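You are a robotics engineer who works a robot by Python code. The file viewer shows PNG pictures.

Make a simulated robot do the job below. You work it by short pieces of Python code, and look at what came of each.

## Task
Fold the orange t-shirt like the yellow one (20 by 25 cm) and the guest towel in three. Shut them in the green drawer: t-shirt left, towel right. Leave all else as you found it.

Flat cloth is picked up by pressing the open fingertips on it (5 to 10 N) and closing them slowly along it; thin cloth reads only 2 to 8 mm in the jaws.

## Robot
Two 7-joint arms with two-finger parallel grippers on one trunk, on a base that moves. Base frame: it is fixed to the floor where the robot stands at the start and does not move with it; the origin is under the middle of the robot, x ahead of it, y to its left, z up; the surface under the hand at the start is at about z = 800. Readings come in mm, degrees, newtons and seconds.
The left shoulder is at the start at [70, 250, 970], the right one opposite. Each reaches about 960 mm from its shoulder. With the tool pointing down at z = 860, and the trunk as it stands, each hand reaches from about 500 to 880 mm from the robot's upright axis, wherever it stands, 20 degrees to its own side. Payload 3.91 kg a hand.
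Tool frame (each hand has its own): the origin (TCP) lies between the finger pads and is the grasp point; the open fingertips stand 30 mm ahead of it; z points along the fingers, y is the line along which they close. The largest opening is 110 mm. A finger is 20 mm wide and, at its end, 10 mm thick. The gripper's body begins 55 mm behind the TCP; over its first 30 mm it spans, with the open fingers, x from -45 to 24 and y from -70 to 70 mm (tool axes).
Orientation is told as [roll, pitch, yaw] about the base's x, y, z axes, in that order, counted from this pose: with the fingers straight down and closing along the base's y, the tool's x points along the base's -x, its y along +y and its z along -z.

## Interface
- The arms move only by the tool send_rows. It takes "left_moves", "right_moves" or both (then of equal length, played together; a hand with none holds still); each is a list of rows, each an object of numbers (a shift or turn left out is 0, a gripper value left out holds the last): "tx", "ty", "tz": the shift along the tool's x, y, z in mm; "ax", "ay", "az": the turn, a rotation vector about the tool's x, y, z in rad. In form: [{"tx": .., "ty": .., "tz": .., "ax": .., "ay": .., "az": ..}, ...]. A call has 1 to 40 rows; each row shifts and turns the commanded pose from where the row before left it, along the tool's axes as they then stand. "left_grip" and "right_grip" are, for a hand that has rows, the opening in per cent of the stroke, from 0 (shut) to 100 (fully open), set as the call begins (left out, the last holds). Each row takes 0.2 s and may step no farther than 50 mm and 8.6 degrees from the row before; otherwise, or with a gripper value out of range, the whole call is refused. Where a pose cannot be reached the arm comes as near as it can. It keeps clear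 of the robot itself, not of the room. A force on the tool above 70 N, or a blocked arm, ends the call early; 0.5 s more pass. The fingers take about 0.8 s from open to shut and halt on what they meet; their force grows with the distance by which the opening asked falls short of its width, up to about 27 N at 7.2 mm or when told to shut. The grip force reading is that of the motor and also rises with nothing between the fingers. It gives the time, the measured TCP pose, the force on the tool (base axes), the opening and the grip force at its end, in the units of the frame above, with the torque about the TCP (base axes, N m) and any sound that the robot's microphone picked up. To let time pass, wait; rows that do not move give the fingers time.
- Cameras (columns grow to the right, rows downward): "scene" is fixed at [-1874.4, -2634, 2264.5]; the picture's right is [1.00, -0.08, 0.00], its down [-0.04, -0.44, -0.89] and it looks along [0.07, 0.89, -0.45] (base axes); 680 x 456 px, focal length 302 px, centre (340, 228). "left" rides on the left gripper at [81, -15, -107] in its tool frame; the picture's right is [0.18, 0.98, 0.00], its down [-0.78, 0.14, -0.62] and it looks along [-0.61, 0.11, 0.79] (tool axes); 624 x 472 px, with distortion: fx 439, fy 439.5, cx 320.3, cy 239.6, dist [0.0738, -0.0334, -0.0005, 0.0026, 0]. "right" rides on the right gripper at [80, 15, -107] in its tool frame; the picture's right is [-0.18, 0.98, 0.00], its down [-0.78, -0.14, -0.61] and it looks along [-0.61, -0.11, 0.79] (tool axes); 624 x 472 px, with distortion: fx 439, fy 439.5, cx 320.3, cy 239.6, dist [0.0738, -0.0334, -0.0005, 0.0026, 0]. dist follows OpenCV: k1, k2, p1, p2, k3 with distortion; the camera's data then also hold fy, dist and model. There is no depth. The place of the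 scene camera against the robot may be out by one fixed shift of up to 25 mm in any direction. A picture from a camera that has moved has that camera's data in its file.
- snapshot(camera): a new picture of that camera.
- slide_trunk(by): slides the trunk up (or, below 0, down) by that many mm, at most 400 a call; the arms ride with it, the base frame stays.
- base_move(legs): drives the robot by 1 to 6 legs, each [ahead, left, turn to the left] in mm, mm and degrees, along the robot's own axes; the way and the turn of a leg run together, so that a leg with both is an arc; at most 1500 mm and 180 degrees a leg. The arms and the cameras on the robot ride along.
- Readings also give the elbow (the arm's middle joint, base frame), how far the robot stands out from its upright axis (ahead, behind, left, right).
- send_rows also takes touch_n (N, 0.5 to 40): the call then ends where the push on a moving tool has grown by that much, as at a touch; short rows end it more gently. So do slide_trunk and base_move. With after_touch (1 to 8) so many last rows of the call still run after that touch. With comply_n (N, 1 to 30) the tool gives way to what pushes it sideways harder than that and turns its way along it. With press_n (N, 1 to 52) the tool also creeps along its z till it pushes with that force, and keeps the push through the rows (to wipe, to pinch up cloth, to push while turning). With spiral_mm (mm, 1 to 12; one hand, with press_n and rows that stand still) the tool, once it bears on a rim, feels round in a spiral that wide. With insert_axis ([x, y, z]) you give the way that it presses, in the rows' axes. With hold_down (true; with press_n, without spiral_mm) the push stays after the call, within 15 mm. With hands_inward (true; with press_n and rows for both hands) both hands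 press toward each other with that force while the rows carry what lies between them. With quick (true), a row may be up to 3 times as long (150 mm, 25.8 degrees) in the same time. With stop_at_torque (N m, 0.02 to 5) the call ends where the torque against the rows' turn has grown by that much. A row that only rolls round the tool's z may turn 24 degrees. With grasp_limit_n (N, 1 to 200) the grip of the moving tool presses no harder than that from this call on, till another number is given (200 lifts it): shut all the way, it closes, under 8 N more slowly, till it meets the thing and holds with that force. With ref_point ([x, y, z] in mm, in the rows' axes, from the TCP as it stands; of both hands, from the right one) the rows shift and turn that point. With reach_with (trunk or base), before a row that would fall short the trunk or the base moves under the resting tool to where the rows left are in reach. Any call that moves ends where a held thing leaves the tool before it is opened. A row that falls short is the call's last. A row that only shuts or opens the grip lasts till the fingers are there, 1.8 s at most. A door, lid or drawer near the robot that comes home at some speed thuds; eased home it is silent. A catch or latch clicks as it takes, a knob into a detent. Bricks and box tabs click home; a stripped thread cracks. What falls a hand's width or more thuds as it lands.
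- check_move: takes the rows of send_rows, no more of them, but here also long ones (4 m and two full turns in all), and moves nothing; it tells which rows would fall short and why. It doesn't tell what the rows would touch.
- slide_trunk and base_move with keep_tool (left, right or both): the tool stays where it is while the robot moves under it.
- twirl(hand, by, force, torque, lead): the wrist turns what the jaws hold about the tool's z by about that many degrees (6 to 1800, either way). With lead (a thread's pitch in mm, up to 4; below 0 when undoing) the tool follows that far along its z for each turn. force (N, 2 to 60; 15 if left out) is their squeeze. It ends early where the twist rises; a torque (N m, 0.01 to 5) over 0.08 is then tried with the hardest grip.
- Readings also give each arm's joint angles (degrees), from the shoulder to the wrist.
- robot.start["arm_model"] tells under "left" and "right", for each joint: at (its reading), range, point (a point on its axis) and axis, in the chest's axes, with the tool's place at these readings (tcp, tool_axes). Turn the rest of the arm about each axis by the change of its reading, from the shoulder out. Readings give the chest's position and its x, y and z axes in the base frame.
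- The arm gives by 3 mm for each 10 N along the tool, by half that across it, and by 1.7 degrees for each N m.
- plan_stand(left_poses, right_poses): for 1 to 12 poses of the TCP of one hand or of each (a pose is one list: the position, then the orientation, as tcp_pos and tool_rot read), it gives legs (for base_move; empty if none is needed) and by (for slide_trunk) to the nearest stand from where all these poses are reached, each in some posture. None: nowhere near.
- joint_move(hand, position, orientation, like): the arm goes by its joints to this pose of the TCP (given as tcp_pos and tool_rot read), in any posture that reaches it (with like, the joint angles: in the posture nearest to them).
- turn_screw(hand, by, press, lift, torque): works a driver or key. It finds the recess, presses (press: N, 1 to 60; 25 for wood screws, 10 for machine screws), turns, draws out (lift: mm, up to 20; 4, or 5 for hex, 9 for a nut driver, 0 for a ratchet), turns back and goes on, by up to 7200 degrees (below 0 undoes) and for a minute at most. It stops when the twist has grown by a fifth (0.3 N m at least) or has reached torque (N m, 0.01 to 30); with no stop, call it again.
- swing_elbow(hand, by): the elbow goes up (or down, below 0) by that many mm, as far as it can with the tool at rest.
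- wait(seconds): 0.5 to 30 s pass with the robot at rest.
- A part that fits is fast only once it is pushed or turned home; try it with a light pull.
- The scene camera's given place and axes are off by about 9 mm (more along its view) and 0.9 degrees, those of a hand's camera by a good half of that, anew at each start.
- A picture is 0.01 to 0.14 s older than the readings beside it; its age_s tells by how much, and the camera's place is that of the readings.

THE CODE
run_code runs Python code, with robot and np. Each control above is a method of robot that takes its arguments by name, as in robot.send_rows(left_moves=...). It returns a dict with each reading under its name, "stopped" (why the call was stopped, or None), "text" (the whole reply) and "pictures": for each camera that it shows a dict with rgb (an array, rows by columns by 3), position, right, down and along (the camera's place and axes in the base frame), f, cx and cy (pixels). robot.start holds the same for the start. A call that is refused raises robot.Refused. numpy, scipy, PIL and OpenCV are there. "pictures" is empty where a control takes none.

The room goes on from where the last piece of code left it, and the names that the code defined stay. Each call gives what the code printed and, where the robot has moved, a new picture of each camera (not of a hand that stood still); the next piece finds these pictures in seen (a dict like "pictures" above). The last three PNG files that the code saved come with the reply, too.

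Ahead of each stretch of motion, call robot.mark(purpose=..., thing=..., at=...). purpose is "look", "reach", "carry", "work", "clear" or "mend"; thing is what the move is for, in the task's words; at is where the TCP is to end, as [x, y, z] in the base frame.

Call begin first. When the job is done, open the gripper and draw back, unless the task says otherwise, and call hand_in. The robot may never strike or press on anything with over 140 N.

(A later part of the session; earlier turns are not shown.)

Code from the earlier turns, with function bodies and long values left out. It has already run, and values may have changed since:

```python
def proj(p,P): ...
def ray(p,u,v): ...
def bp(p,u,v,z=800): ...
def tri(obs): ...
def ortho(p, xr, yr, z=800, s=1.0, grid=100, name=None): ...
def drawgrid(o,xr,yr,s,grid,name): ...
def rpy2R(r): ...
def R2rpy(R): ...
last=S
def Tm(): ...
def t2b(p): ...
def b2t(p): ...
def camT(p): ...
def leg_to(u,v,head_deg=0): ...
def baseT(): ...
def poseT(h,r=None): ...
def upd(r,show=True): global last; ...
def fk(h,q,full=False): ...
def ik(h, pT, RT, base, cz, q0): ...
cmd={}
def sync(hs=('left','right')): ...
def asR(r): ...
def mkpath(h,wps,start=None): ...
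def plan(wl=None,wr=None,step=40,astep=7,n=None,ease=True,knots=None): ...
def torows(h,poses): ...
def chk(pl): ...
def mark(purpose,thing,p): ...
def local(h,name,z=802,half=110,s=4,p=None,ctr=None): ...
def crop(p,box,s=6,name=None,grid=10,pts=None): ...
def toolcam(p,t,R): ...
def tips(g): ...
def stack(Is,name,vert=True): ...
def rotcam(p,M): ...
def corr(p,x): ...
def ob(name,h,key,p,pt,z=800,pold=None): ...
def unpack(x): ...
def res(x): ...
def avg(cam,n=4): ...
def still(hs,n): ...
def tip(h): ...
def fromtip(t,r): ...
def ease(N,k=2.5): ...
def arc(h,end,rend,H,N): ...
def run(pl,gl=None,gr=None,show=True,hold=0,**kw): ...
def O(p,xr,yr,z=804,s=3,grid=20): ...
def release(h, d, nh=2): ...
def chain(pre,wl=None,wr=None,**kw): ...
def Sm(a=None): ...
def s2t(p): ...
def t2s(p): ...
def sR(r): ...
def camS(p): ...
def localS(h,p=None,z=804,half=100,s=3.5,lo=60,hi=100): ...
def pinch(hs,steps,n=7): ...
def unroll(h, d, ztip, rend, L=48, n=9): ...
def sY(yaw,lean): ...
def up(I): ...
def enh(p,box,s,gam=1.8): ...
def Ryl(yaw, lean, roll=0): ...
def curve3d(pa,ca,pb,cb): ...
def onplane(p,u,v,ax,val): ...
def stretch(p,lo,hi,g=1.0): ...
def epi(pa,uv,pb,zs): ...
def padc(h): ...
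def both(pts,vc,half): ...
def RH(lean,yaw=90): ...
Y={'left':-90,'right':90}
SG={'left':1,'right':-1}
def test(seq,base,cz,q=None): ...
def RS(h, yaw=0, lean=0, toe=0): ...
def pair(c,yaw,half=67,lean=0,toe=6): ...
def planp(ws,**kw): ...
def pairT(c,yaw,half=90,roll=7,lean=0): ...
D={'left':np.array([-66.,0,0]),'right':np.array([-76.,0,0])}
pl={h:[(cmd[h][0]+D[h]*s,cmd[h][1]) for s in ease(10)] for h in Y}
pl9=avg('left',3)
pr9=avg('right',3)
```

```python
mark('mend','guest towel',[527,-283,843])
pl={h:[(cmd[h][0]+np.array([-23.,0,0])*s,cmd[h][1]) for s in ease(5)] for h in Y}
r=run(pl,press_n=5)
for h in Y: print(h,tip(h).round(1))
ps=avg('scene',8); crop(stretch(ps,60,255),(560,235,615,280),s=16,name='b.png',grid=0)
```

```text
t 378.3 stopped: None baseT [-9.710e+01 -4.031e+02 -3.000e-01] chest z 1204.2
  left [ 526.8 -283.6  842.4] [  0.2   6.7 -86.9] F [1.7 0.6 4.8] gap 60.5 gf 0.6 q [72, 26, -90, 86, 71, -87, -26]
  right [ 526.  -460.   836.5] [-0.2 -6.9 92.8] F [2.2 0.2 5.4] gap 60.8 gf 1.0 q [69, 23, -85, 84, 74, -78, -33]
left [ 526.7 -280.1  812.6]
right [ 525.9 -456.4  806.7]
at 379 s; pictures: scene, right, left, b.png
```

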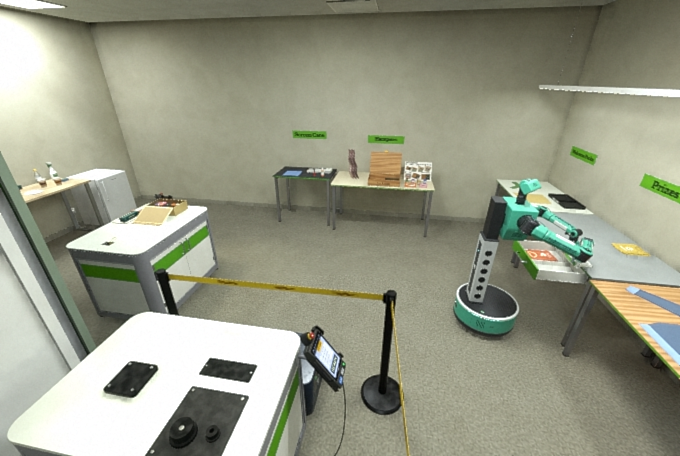

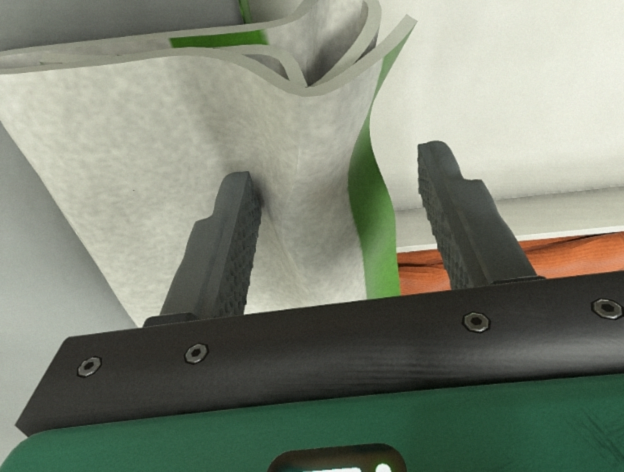

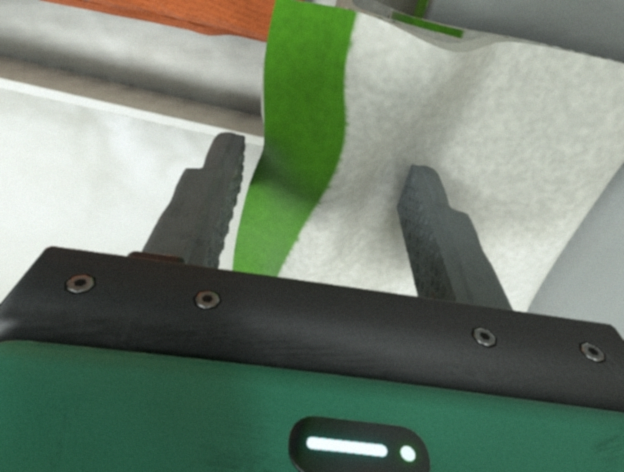

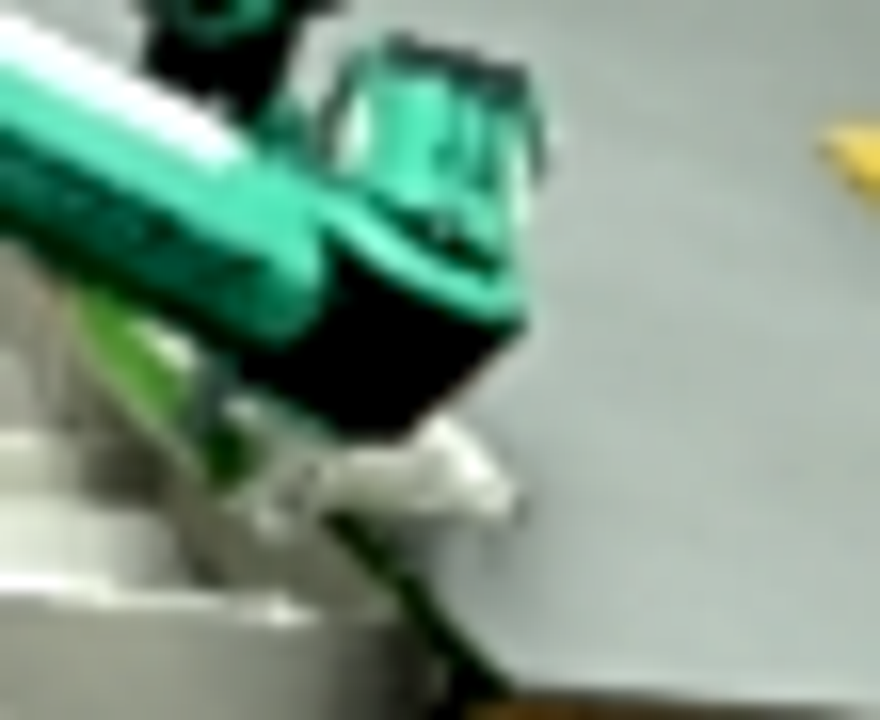

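```python
pl={h:[(cmd[h][0]+np.array([17.,0,0])*s,cmd[h][1]) for s in ease(4)] for h in Y}
r=run(pl,press_n=5)
def pairC(c,lean,yaw=0,half=88,roll=7):
    return pairT(c,yaw,half=half,roll=roll,lean=lean)
ws=[pairT([541,-368,835],2,half=88),pairC([505,-368,868],25),pairC([472,-368,850],55),pairC([468,-368,800],75)]
pl=planp(ws,step=25); c=chk(pl); print(len(pl['left']))
q=test([('pre',ws[-1]),('clamp',pairC([538,-368,800],75))],tuple(baseT()),1204)
```

```text
t 380.1 stopped: None baseT [-9.720e+01 -4.032e+02 -3.000e-01] chest z 1204.3
  left [ 542.2 -283.6  841.9] [  0.3   7.  -87. ] F [-1.4  0.6  6. ] gap 59.7 gf 0.0 q [73, 25, -89, 82, 71, -87, -28]
  right [ 541.7 -460.1  836.7] [-0.  -6.8 92.8] F [-1.3  0.1  5.2] gap 60.2 gf 0.1 q [69, 22, -85, 80, 75, -79, -35]
check: every row is in reach
15
pre left err 0.0 margin 19 [58, 30, -113, 110, -24, -96, 23] elbow [ 270.   30. 1010.]
pre right err 0.0 margin 35 [52, 29, -105, 109, -32, -80, 18] elbow [ 248. -832.  981.]
clamp left err 0.0 margin 28 [61, 29, -110, 101, -20, -87, 23] elbow [ 285.   21. 1024.]
clamp right err 0.0 margin 43 [56, 27, -103, 100, -28, -72, 19] elbow [ 266. -821.  997.]
at 381 s; pictures: scene, right, left
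```

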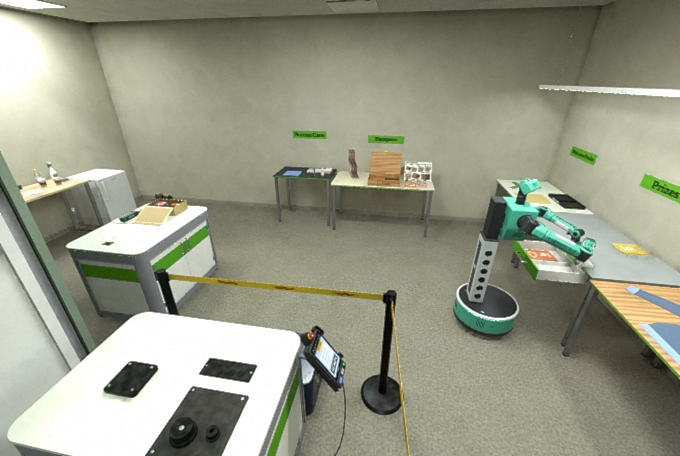

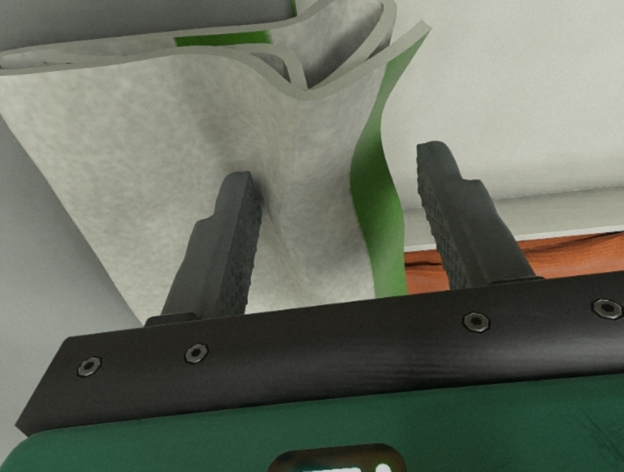

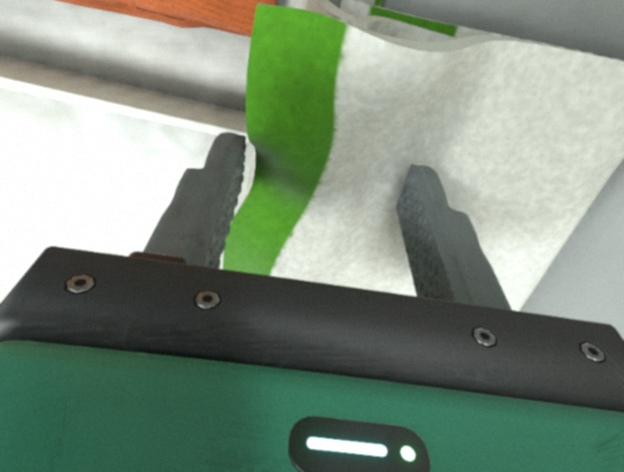

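```python
mark('reach','guest towel',[440,-283,808])
P=pl
a={h:v[:3] for h,v in P.items()}; b={h:v[3:] for h,v in P.items()}
print([ (v[-1][0]+30*v[-1][1][:,2]).round() for v in a.values()])
run(a,show=False)
r=run(b,gl=82,gr=82)
plA=avg('left',4);prA=avg('right',4)
```

```text
[array([ 534., -280.,  845.]), array([ 542., -456.,  846.])]
t 386.4 stopped: None baseT [-9.720e+01 -4.032e+02 -3.000e-01] chest z 1204.1
  left [ 440.5 -282.6  805.5] [ 74.7   2.  -83.5] F [ 0.1  2.3 -0.7] gap 90.2 gf 0.1 q [59, 30, -115, 111, -24, -96, 24]
  right [ 439.4 -459.8  805.6] [-74.7  -2.1  96.8] F [ 1.  -0.6 -2.8] gap 90.5 gf 0.0 q [53, 29, -107, 110, -32, -81, 18]
at 386 s; pictures: scene, right, left
```

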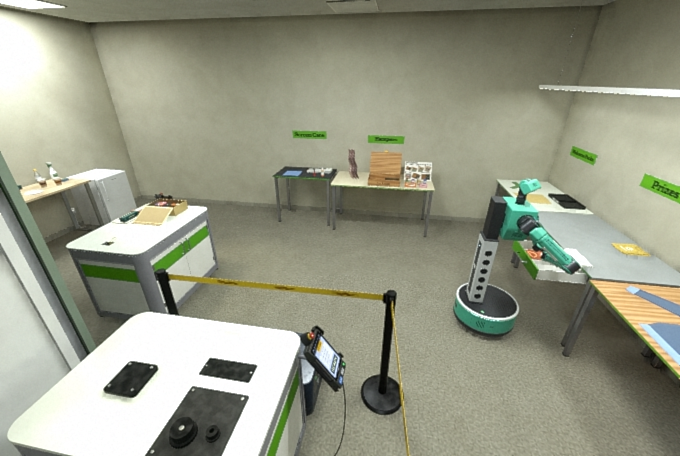

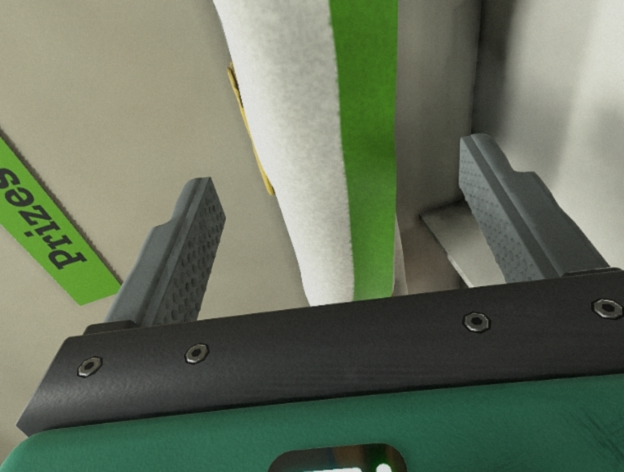

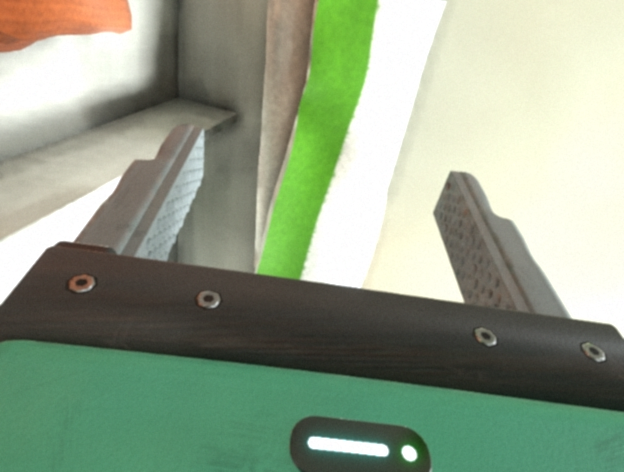

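```python
for nm,p,pts in [('L',plA,[(268,5),(260,120),(257,230),(315,5),(295,130),(378,5),(445,5),(388,180)]),('R',prA,[(399,5),(396,150),(396,210),(408,285),(330,5),(345,170),(213,2),(275,195)])]:
    print(nm,p['position'].round())
    for q in pts: print(q,[onplane(p,*q,0,u).round().tolist() for u in (510,525,560)])
for h in Y:
    p,R=poseT(h); g=last[h+'_finger_gap']/2
    print(h,[(p+R@np.array([0,s*g,30])).round().tolist() for s in (-1,1)])
stack([crop(stretch(plA,60,255),(200,0,480,290),s=2,grid=20),crop(stretch(prA,20,220),(200,0,480,310),s=2,grid=20)],'a.png',vert=False)
```

```text
L [ 320. -217.  824.]
(268, 5) [[510.0, -233.0, 755.0], [525.0, -234.0, 749.0], [560.0, -237.0, 736.0]]
(260, 120) [[510.0, -279.0, 756.0], [525.0, -284.0, 751.0], [560.0, -295.0, 738.0]]
(257, 230) [[510.0, -336.0, 761.0], [525.0, -346.0, 756.0], [560.0, -368.0, 744.0]]
(315, 5) [[510.0, -229.0, 774.0], [525.0, -230.0, 770.0], [560.0, -233.0, 761.0]]
(295, 130) [[510.0, -279.0, 773.0], [525.0, -284.0, 769.0], [560.0, -296.0, 760.0]]
(378, 5) [[510.0, -225.0, 798.0], [525.0, -226.0, 796.0], [560.0, -227.0, 791.0]]
(445, 5) [[510.0, -221.0, 822.0], [525.0, -221.0, 822.0], [560.0, -222.0, 822.0]]
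(388, 180) [[510.0, -291.0, 820.0], [525.0, -297.0, 819.0], [560.0, -310.0, 819.0]]
R [ 343. -557.  824.]
(399, 5) [[510.0, -494.0, 753.0], [525.0, -488.0, 747.0], [560.0, -475.0, 732.0]]
(396, 150) [[510.0, -430.0, 757.0], [525.0, -419.0, 751.0], [560.0, -393.0, 738.0]]
(396, 210) [[510.0, -392.0, 760.0], [525.0, -377.0, 754.0], [560.0, -343.0, 740.0]]
(408, 285) [[510.0, -323.0, 755.0], [525.0, -303.0, 749.0], [560.0, -254.0, 734.0]]
(330, 5) [[510.0, -501.0, 780.0], [525.0, -496.0, 776.0], [560.0, -484.0, 766.0]]
(345, 170) [[510.0, -429.0, 784.0], [525.0, -417.0, 780.0], [560.0, -390.0, 772.0]]
(213, 2) [[510.0, -512.0, 819.0], [525.0, -508.0, 819.0], [560.0, -499.0, 818.0]]
(275, 195) [[510.0, -428.0, 820.0], [525.0, -416.0, 819.0], [560.0, -389.0, 818.0]]
left [[457.0, -279.0, 754.0], [481.0, -279.0, 841.0]]
right [[480.0, -456.0, 841.0], [456.0, -456.0, 754.0]]
at 386 s; pictures: a.png
```

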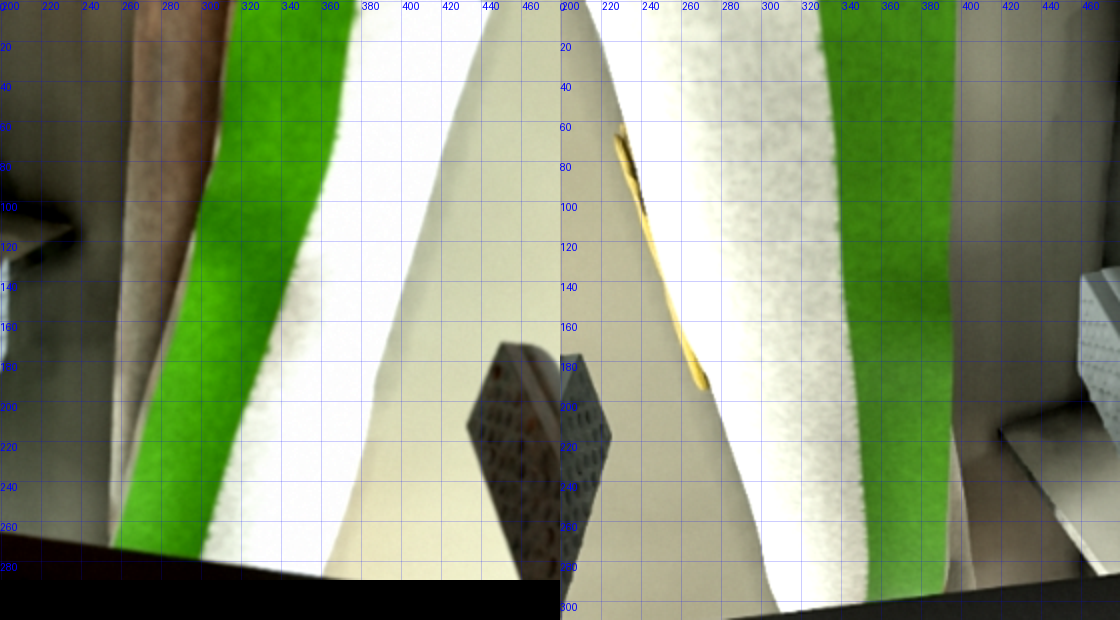

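```python
LE=78
def pairL(L,g,lean=LE):
    a=np.radians(lean); c=np.array([L[0]+g/2*np.cos(a),-368,L[1]+g/2*np.sin(a)])
    return pairC(c,lean)
sync()
ws=[pairL((485,734),110),pairL((555,733),110)]
mark('reach','guest towel',ws[-1]['left'][0])
pl=planp(ws,step=16); c=chk(pl)
if 'every row' in c['text']:
    r=run(pl,gl=100,gr=100)
    for h in Y:
        p,R=poseT(h); g=last[h+'_finger_gap']/2
        print(h,[(p+R@np.array([0,s*g,30])).round().tolist() for s in (-1,1)])
```

```text
check: every row is in reach
t 389.2 stopped: None baseT [-9.710e+01 -4.031e+02 -3.000e-01] chest z 1203.2
  left [ 536.5 -283.2  793.5] [ 77.9   1.2 -82.9] F [ 0.2  2.7 -0.9] gap 109.9 gf 0.0 q [62, 27, -112, 96, -22, -85, 27]
  right [ 537.4 -459.9  792.9] [-78.3  -1.2  96.6] F [ 0.6 -0.3 -2.9] gap 109.9 gf 0.2 q [56, 25, -105, 94, -31, -71, 23]
left [[554.0, -280.0, 733.0], [577.0, -279.0, 841.0]]
right [[578.0, -456.0, 841.0], [555.0, -457.0, 733.0]]
at 389 s; pictures: scene, right, left
```

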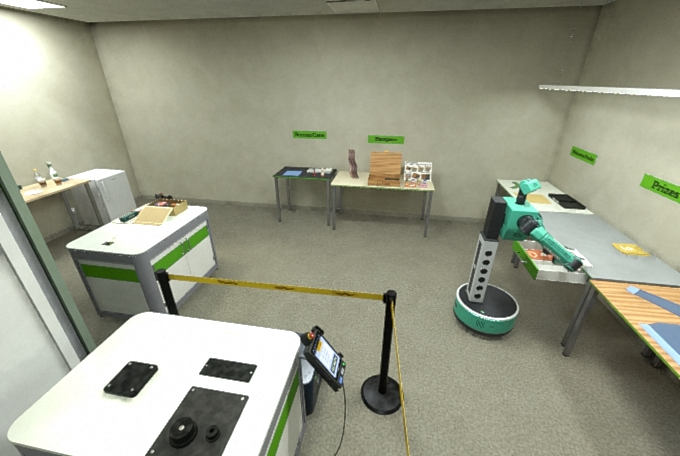

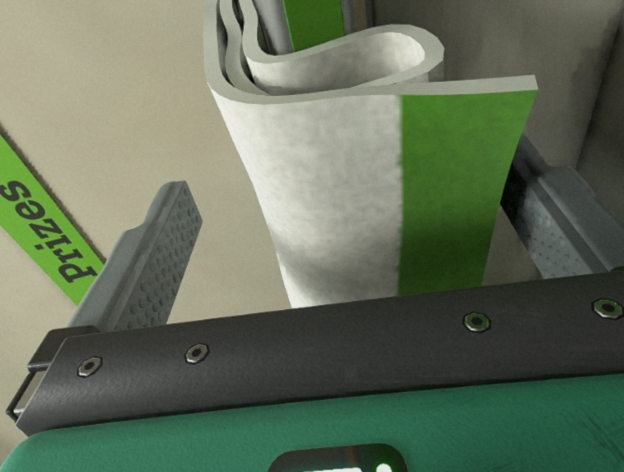

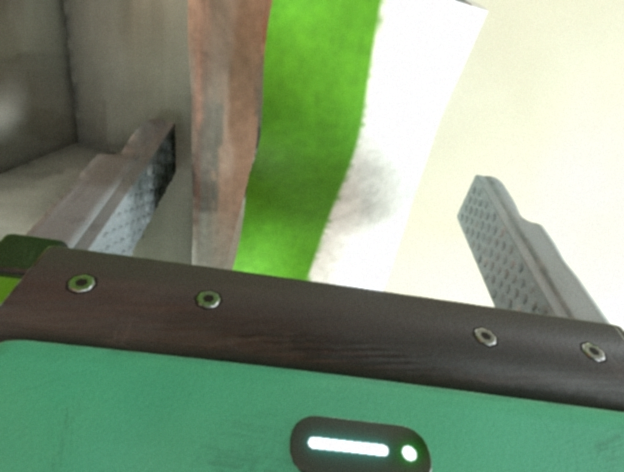

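```python
plB=avg('left',4);prB=avg('right',4)
for nm,q in [('flap corner',(537,85)),('border in',(400,95)),('F1 apex',(443,50)),('loop inner',(395,24)),('loop outer',(380,92)),('shoulder',(235,100)),('top',(203,40)),('bottom at edge',(300,54))]:
    print(nm,[onplane(prB,*q,1,v).round().tolist() for v in (-505,-512,-519)])
print('table edge top',[onplane(prB,*q,0,548).round().tolist() for q in [(284,2),(294,48),(340,2),(345,30)]])
# flap edge and lowest line by two views
for p,q in [(prB,(500,200)),(prB,(517,140)),(plB,(190,150)),(plB,(252,170))]:
    print(q,[onplane(p,*q,0,u).round().tolist() for u in (515,525,535)])
print(tri([(plA,445,5),(plB,488,10)]))
```

```text
flap corner [[518.0, -505.0, 749.0], [507.0, -512.0, 757.0], [496.0, -519.0, 764.0]]
border in [[530.0, -505.0, 775.0], [517.0, -512.0, 779.0], [505.0, -519.0, 783.0]]
F1 apex [[545.0, -505.0, 757.0], [531.0, -512.0, 764.0], [516.0, -519.0, 771.0]]
loop inner [[569.0, -505.0, 762.0], [551.0, -512.0, 768.0], [534.0, -519.0, 774.0]]
loop outer [[534.0, -505.0, 778.0], [521.0, -512.0, 782.0], [508.0, -519.0, 786.0]]
shoulder [[550.0, -505.0, 812.0], [535.0, -512.0, 811.0], [520.0, -519.0, 810.0]]
top [[598.0, -505.0, 818.0], [576.0, -512.0, 817.0], [555.0, -519.0, 815.0]]
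bottom at edge [[567.0, -505.0, 791.0], [549.0, -512.0, 793.0], [532.0, -519.0, 795.0]]
table edge top [[548.0, -524.0, 794.0], [548.0, -514.0, 794.0], [548.0, -521.0, 782.0], [548.0, -515.0, 781.0]]
(500, 200) [[515.0, -478.0, 755.0], [525.0, -467.0, 748.0], [535.0, -457.0, 741.0]]
(517, 140) [[515.0, -495.0, 753.0], [525.0, -486.0, 746.0], [535.0, -478.0, 739.0]]
(190, 150) [[515.0, -262.0, 759.0], [525.0, -266.0, 754.0], [535.0, -271.0, 749.0]]
(252, 170) [[515.0, -263.0, 775.0], [525.0, -268.0, 772.0], [535.0, -272.0, 769.0]]
(array([ 545.51011289, -220.41939271,  821.6781042 ]), [array([ 0.5, -2.6]), array([-1.1,  4.6])])
at 389 s; pictures: none, as the robot has not moved
```

```python
ws=[pairL(L,110) for L in [(560,744),(558,757),(550,767),(541,776),(534,788)]]
mark('reach','guest towel',pairL((533,800),10)['left'][0])
pl=planp(ws,step=9); c=chk(pl)
if 'every row' in c['text']:
    r=run(pl)
```

```text
check: every row is in reach
t 391.4 stopped: None baseT [-9.710e+01 -4.031e+02 -3.000e-01] chest z 1204.1
  left [ 515.4 -283.9  847.7] [ 77.9   1.2 -83. ] F [ 0.2  2.5 -0.8] gap 109.9 gf 0.0 q [65, 30, -111, 106, -20, -90, 23]
  right [ 516.6 -458.9  848.2] [-78.3  -1.2  96.5] F [ 0.8 -0.7 -3. ] gap 109.9 gf 0.1 q [59, 28, -104, 104, -27, -76, 17]
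at 391 s; pictures: scene, right, left
```

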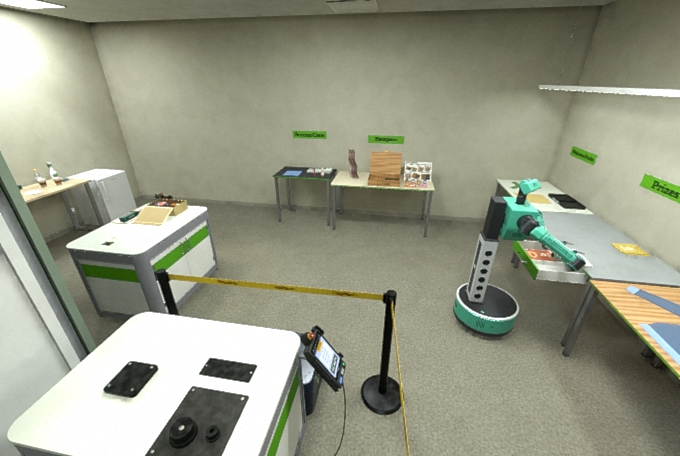

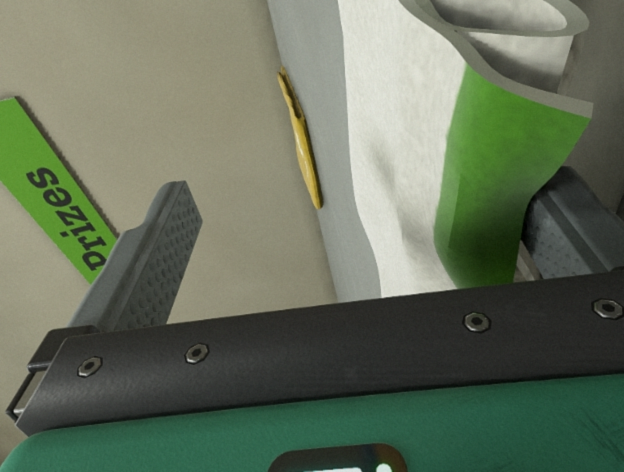

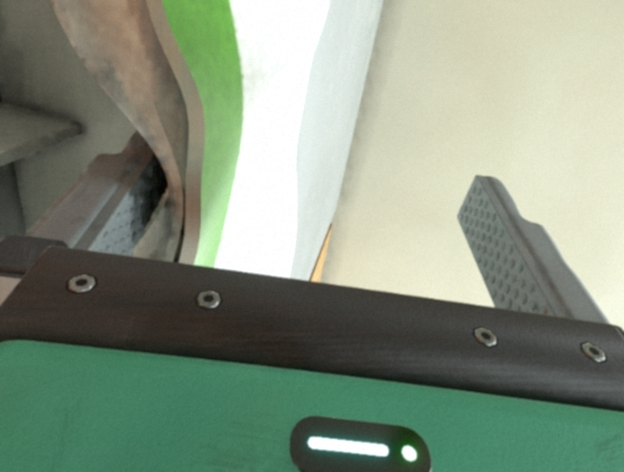

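```python
plC=avg('left',5);prC=avg('right',5)
def padpts(h,p):
    P,R=poseT(h); g=last[h+'_finger_gap']/2; s=-1 if h=='left' else 1
    return [proj(p,P+R@np.array([x,s*g,z])) for x in (10,-10) for z in (30,20,10,0,-10,-20,-30)]
stack([crop(stretch(plC,20,255,0.8),(40,0,340,290),s=2,grid=0,pts=padpts('left',plC)),crop(stretch(prC,0,220,0.8),(324,0,624,290),s=2,grid=0,pts=padpts('right',prC))],'a.png',vert=False)
for nm,q in [('flap corner',(592,110)),('border in',(467,65)),('F1 apex',(588,22))]:
    print(nm,[onplane(prC,*q,1,v).round().tolist() for v in (-505,-512)])
for nm,q in [('flap edge at finger',(524,215)),('border in',(440,215)),('top',(385,170))]:
    print(nm,[onplane(prC,*q,1,v).round().tolist() for v in (-467,-457)])
for nm,q in [('F1 at finger',(168,190)),('flap edge',(203,160)),('border in',(238,160))]:
    print(nm,[onplane(plC,*q,1,v).round().tolist() for v in (-270,-280)])
```

```text
flap corner [[482.0, -505.0, 803.0], [473.0, -512.0, 811.0]]
border in [[511.0, -505.0, 813.0], [498.0, -512.0, 820.0]]
F1 apex [[515.0, -505.0, 781.0], [501.0, -512.0, 793.0]]
flap edge at finger [[495.0, -467.0, 802.0], [504.0, -457.0, 795.0]]
border in [[504.0, -467.0, 821.0], [514.0, -457.0, 817.0]]
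top [[531.0, -467.0, 828.0], [543.0, -457.0, 824.0]]
F1 at finger [[483.0, -270.0, 813.0], [501.0, -280.0, 803.0]]
flap edge [[506.0, -270.0, 811.0], [528.0, -280.0, 802.0]]
border in [[512.0, -270.0, 820.0], [536.0, -280.0, 812.0]]
at 391 s; pictures: a.png
```

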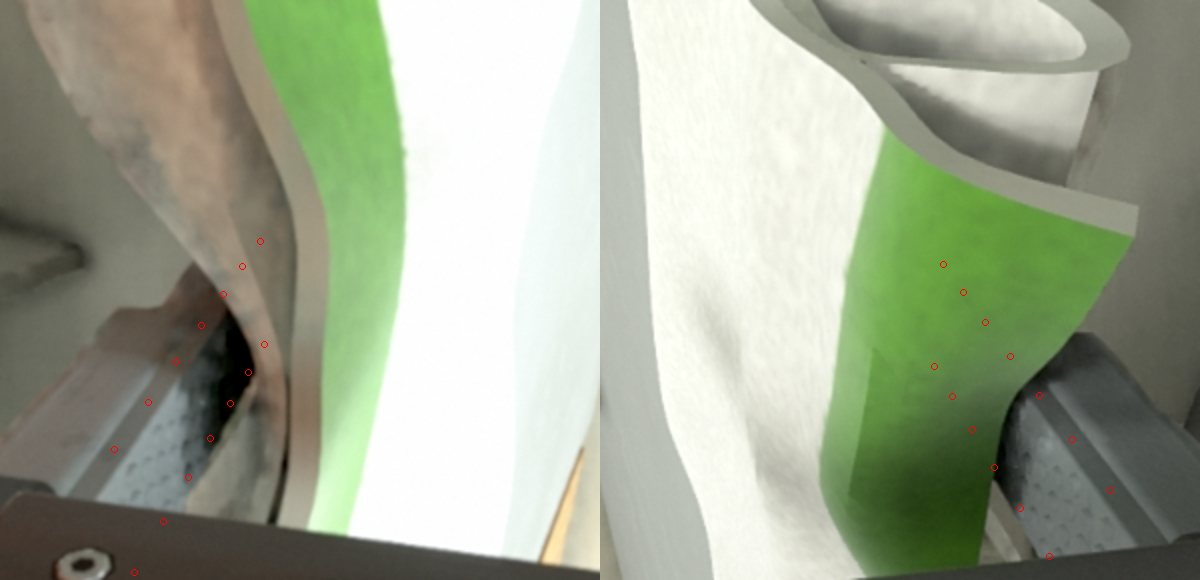

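```python
for g,Ll,Lr in [(80,(536,790),(531,790)),(52,(537,791),(529,791)),(30,(537,794),(528,794))]:
    w={'left':pairL(Ll,g)['left'],'right':pairL(Lr,g)['right']}
    r=run(planp([w],n=2),gl=g/1.1,gr=g/1.1,show=(g==30))
```

```text
t 394.5 stopped: None baseT [-9.710e+01 -4.031e+02 -3.000e-01] chest z 1204.1
  left [ 510.  -283.7  815.3] [ 78.2   1.2 -83. ] F [-0.1  2.5 -0.9] gap 30.0 gf 0.1 q [62, 28, -112, 102, -23, -89, 26]
  right [ 502.2 -459.1  814.8] [-78.2  -1.2  96.5] F [ 1.  -0.3 -3. ] gap 30.0 gf 0.0 q [56, 27, -105, 102, -31, -76, 20]
at 395 s; pictures: scene, right, left
```

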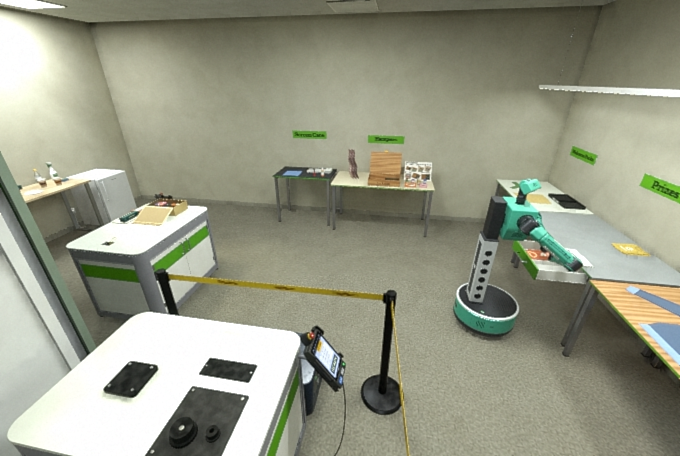

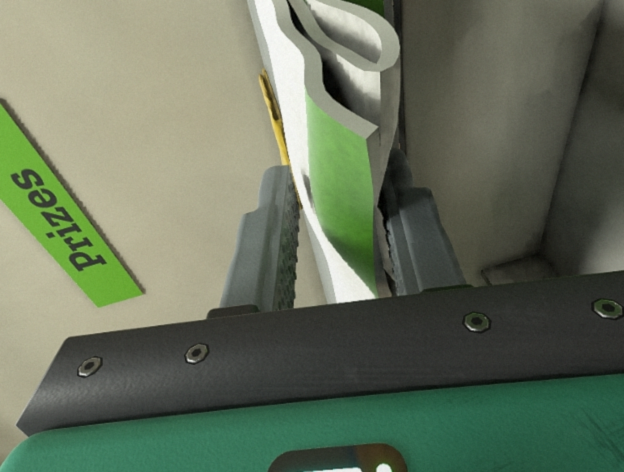

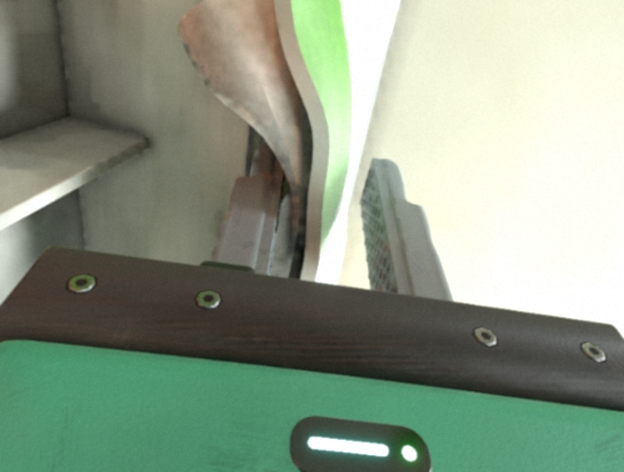

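```python
w={h:(cmd[h][0]-np.array([0,0,3.]),cmd[h][1]) for h in Y}
run(planp([w],n=2),gl=16,gr=16,show=False)
r=run(still(Y,3),gl=0,gr=0)
plD=avg('left',4);prD=avg('right',4)
stack([crop(stretch(plD,20,255,0.8),(180,20,420,290),s=3,grid=0,pts=padpts('left',plD)[:7]),crop(stretch(prD,0,230,0.8),(220,20,460,290),s=3,grid=0,pts=padpts('right',prD)[:7])],'a.png',vert=False)
```

```text
t 396.8 stopped: None baseT [-9.710e+01 -4.031e+02 -3.000e-01] chest z 1203.5
  left [ 509.9 -284.2  811.9] [ 78.1   1.2 -82.9] F [0.3 2.9 1. ] gap 10.5 gf 25.8 q [62, 28, -112, 102, -23, -89, 26]
  right [ 501.7 -459.6  811.9] [-78.3  -1.3  96.5] F [ 0.9 -0.3 -2.5] gap 8.4 gf 18.1 q [56, 27, -106, 102, -31, -76, 20]
at 397 s; pictures: scene, right, left, a.png
```

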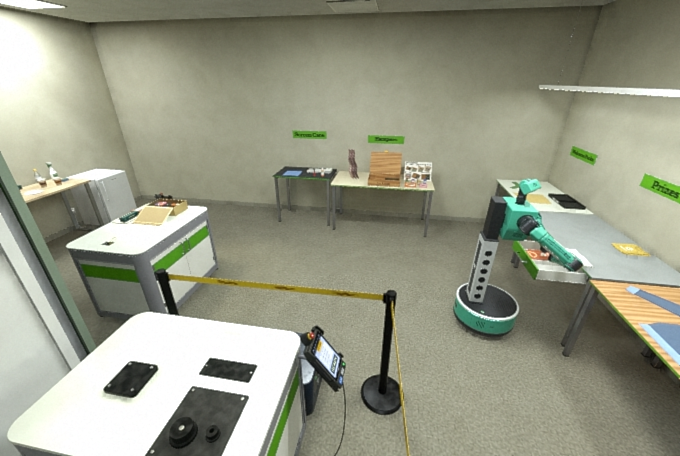

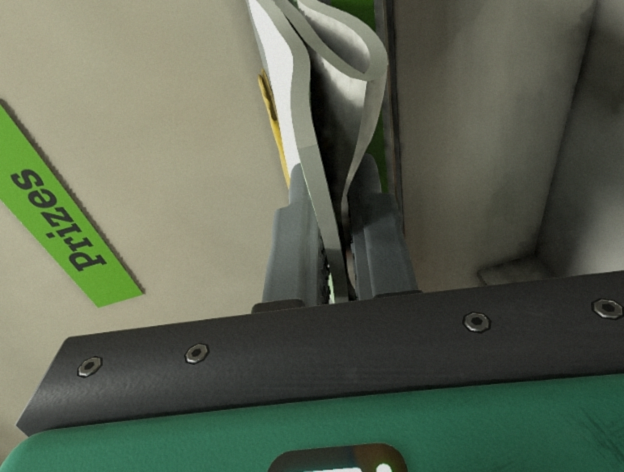

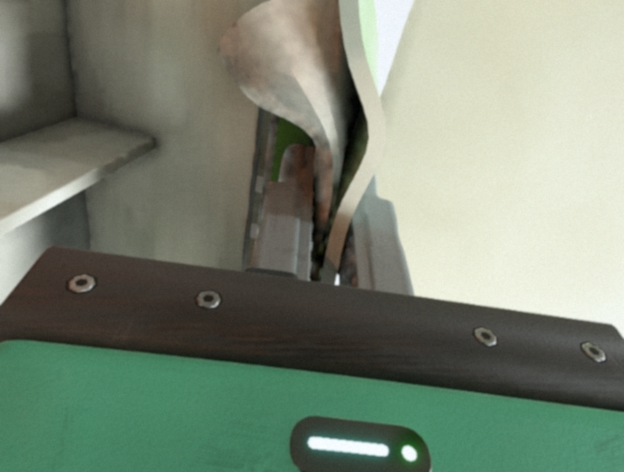

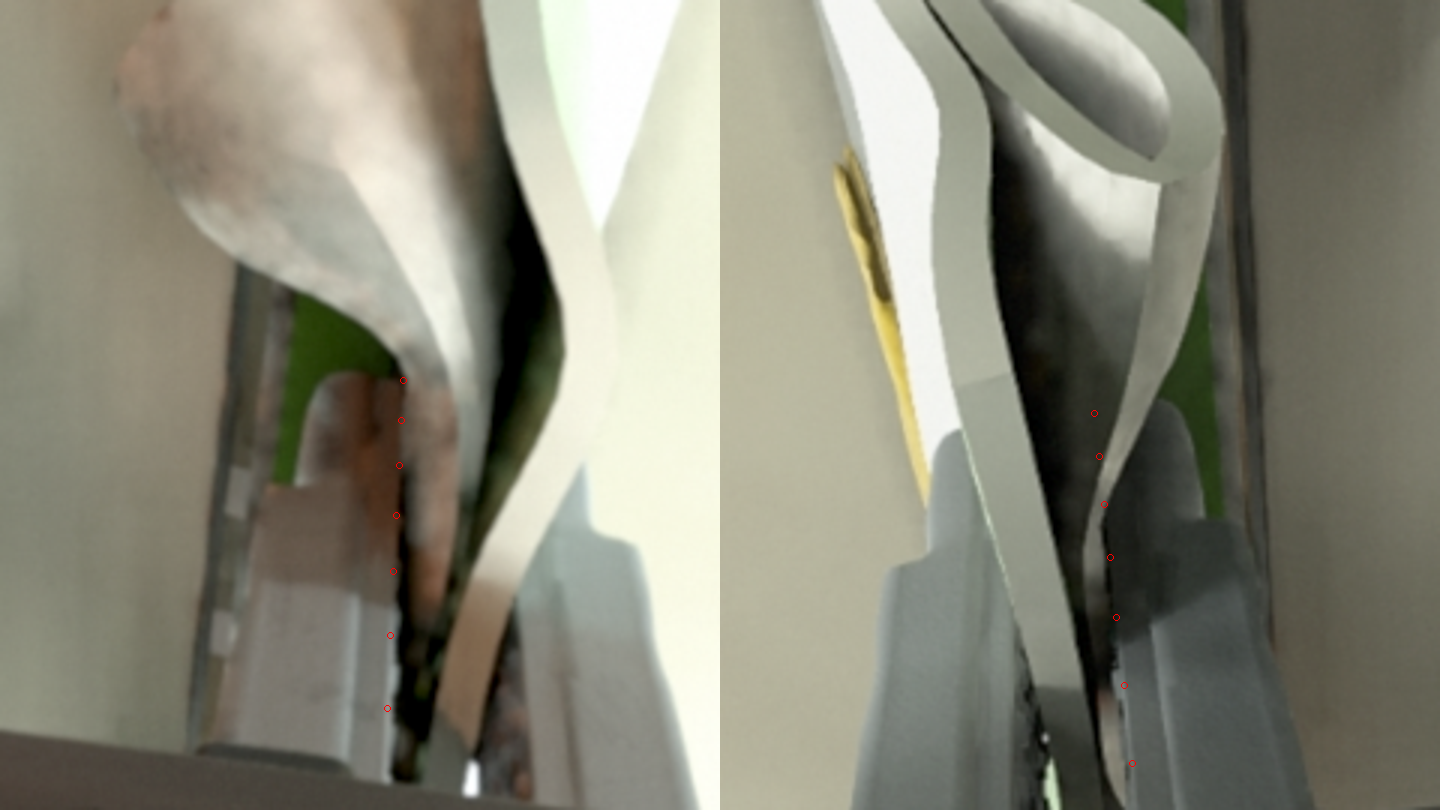

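```python
ws=[pairC([538,-368,835],66),pairC([552,-368,885],42),pairC([556,-368,935],20),pairT([470,-430,945],-42,half=88,lean=12),pairT([385,-490,925],-84,half=88,lean=10),pairT([372,-505,880],-90,half=88,lean=10)]
mark('carry','guest towel',[460,-415,727])
pl=planp(ws,step=20,astep=6); print(len(pl['left'])); c=chk(pl)
wf=pairT([372,-415,697],-90,half=88,lean=15)
for h in Y:
    p,R=wf[h]; s=-SG[h]
    print(h,'cam',[(p+R@np.array(x)).round().tolist() for x in [(97,15*s+22,-94),(97,15*s-22,-94),(111,15*s+22,-112),(111,15*s-22,-112)]])
    print(h,'body',[(p+R@np.array(x)).round().tolist() for x in [(24,70,-55),(24,-70,-55),(-45,70,-55),(-45,-70,-55)]])
if 'every row' in c['text']:
    r=run(pl,gl=0,gr=0,hold=1)
    ps=avg('scene',4); crop(ps,(515,215,605,290),s=10,name='a.png',grid=0)
```

```text
32
check: every row is in reach
left cam [[541.0, -387.0, 829.0], [541.0, -344.0, 818.0], [553.0, -382.0, 848.0], [553.0, -339.0, 837.0]]
left body [[473.0, -460.0, 799.0], [473.0, -325.0, 763.0], [405.0, -462.0, 791.0], [405.0, -327.0, 755.0]]
right cam [[173.0, -350.0, 795.0], [173.0, -393.0, 806.0], [157.0, -346.0, 810.0], [157.0, -389.0, 822.0]]
right body [[250.0, -326.0, 758.0], [250.0, -462.0, 794.0], [318.0, -324.0, 766.0], [318.0, -459.0, 802.0]]
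t 403.9 stopped: None baseT [-9.710e+01 -4.031e+02 -3.000e-01] chest z 1202.2
  left [ 456.  -500.2  909.5] [  10.3    7.  -178.6] F [-2.2  0.6 -0.5] gap 10.3 gf 25.3 q [82, 10, -96, 93, 75, -72, -94]
  right [ 280.4 -498.7  908.4] [-10.2  -7.2   1.1] F [ 2.4  0.  -0.9] gap 8.1 gf 18.1 q [76, 28, -97, 132, 67, -100, 104]
at 404 s; pictures: scene, right, left, a.png
```

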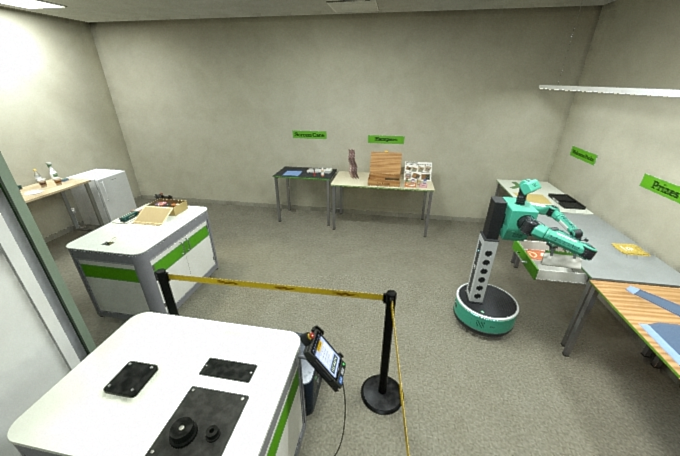

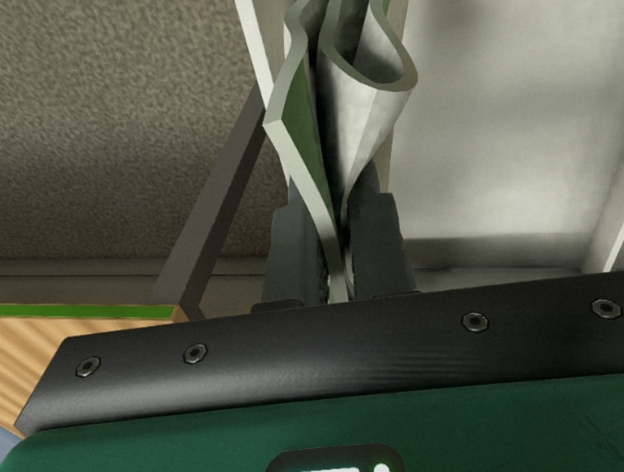

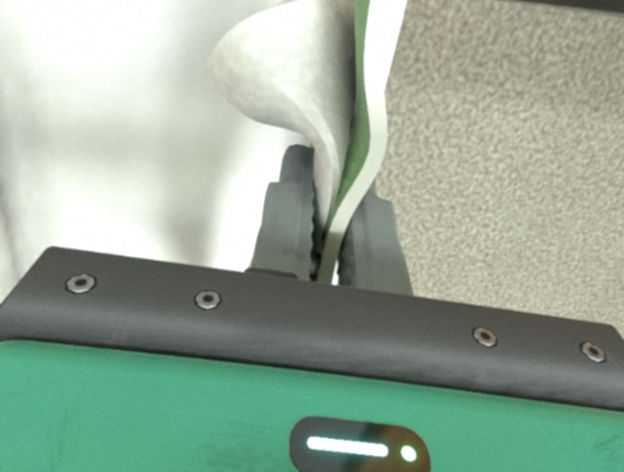

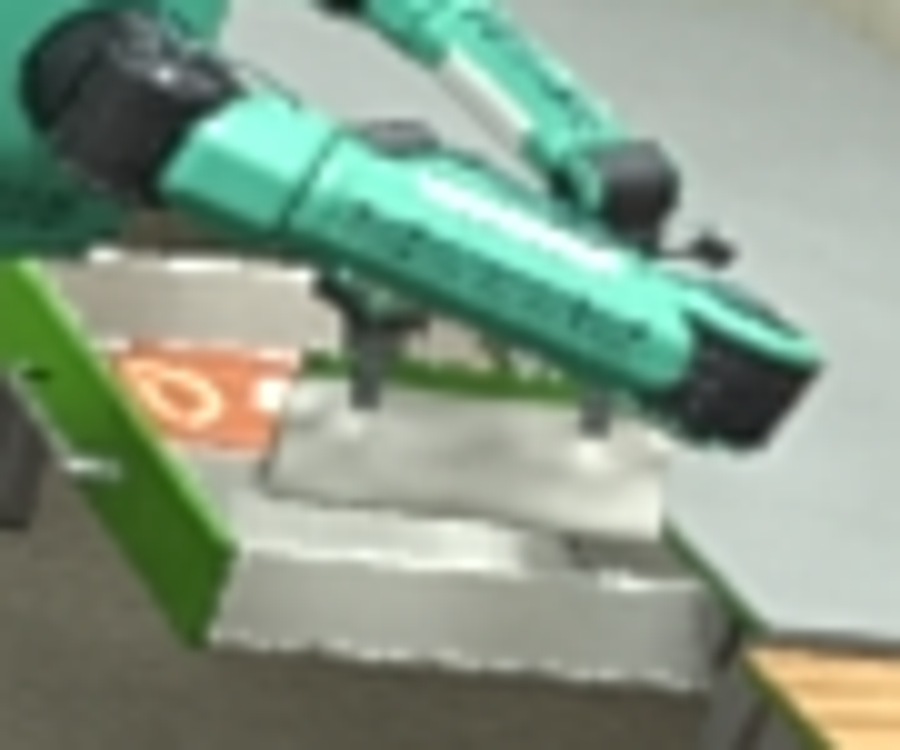

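```python
prE=avg('right',4)
print(prE['position'].round())
print('wall top outer/inner',[bp(prE,*q,762).round().tolist() for q in [(234,2),(250,2),(265,105)]])
print('floor edge',[bp(prE,*q,675).round().tolist() for q in [(408,5),(391,175)]])
print('divider foot',[bp(prE,*q,675).round().tolist() for q in [(622,180),(585,262)]])
print('table edge',[bp(prE,*q,800).round().tolist() for q in [(180,320),(10,318)]])
crop(stretch(prE,30,230),(200,0,460,200),s=4,grid=20,name='a.png')
ps=avg('scene',6)
print([bp(ps,*q,762).round().tolist() for q in [(539+2.5,269.5),(583+2.5,273)]])
```

```text
[ 184. -473. 1004.]
wall top outer/inner [[257.0, -568.0, 762.0], [258.0, -560.0, 762.0], [316.0, -568.0, 762.0]]
floor edge [[300.0, -481.0, 675.0], [444.0, -500.0, 675.0]]
divider foot [[463.0, -310.0, 675.0], [569.0, -314.0, 675.0]]
table edge [[505.0, -694.0, 800.0], [509.0, -885.0, 800.0]]
[[219.0, -548.0, 762.0], [569.0, -533.0, 762.0]]
at 404 s; pictures: a.png
```

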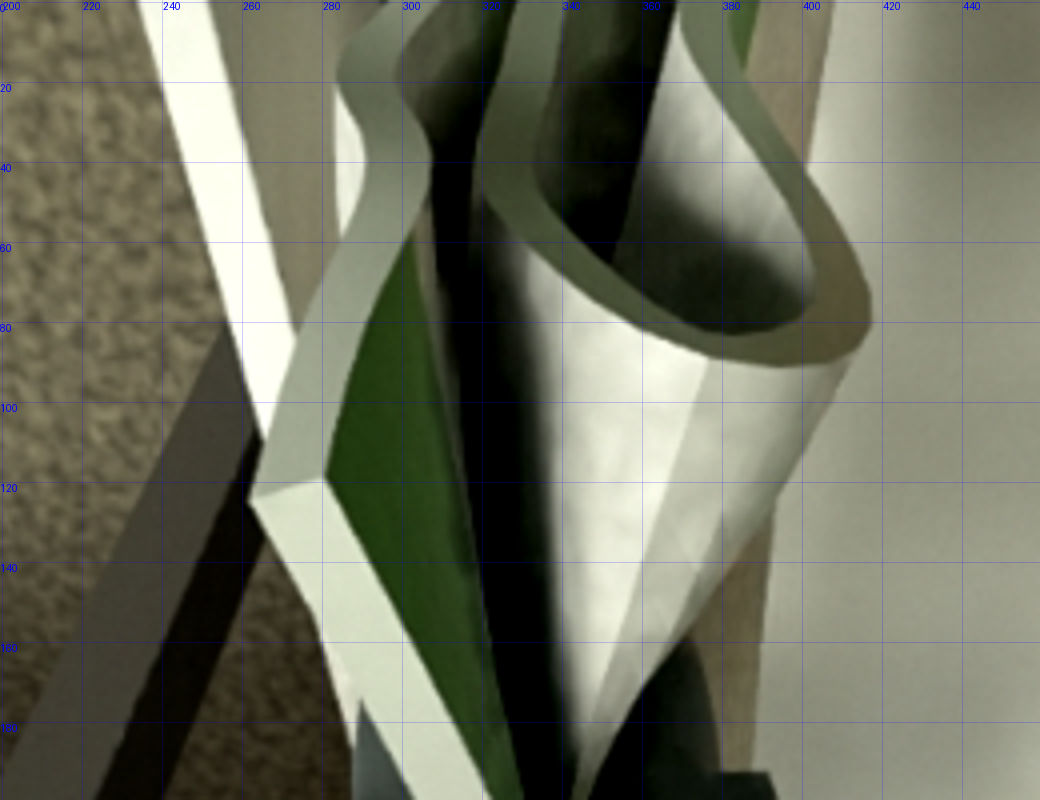

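```python
def TW(v,z,lean): return pairT([373,v,z],-90,half=88,lean=lean)
pa=planp([TW(-518,830,10),TW(-518,796,10)],step=18)
ws=[TW(-500,775,12),TW(-468,749,14),TW(-432,718,16),TW(-410,699,18)]
pl=chain(pa,[w['left'] for w in ws],[w['right'] for w in ws],step=13)
print(len(pl['left'])); c=chk(pl)
if 'every row' in c['text']:
    r=run(pl,gl=0,gr=0)
    ps=avg('scene',4); crop(ps,(515,215,605,290),s=10,name='a.png',grid=0)
```

```text
20
check: every row is in reach
t 408.6 stopped: None baseT [-9.720e+01 -4.032e+02 -3.000e-01] chest z 1203.8
  left [ 456.9 -400.8  728.1] [  18.2    7.  -177.4] F [0.2 0.5 0.7] gap 10.3 gf 24.9 q [66, 23, -102, 90, 62, -51, -103]
  right [ 281.7 -399.1  725.6] [-18.4  -6.7   2.1] F [ 0.4  0.4 -0.9] gap 8.1 gf 17.6 q [61, 8, -109, 102, 53, -96, 102]
at 409 s; pictures: scene, right, left, a.png
```

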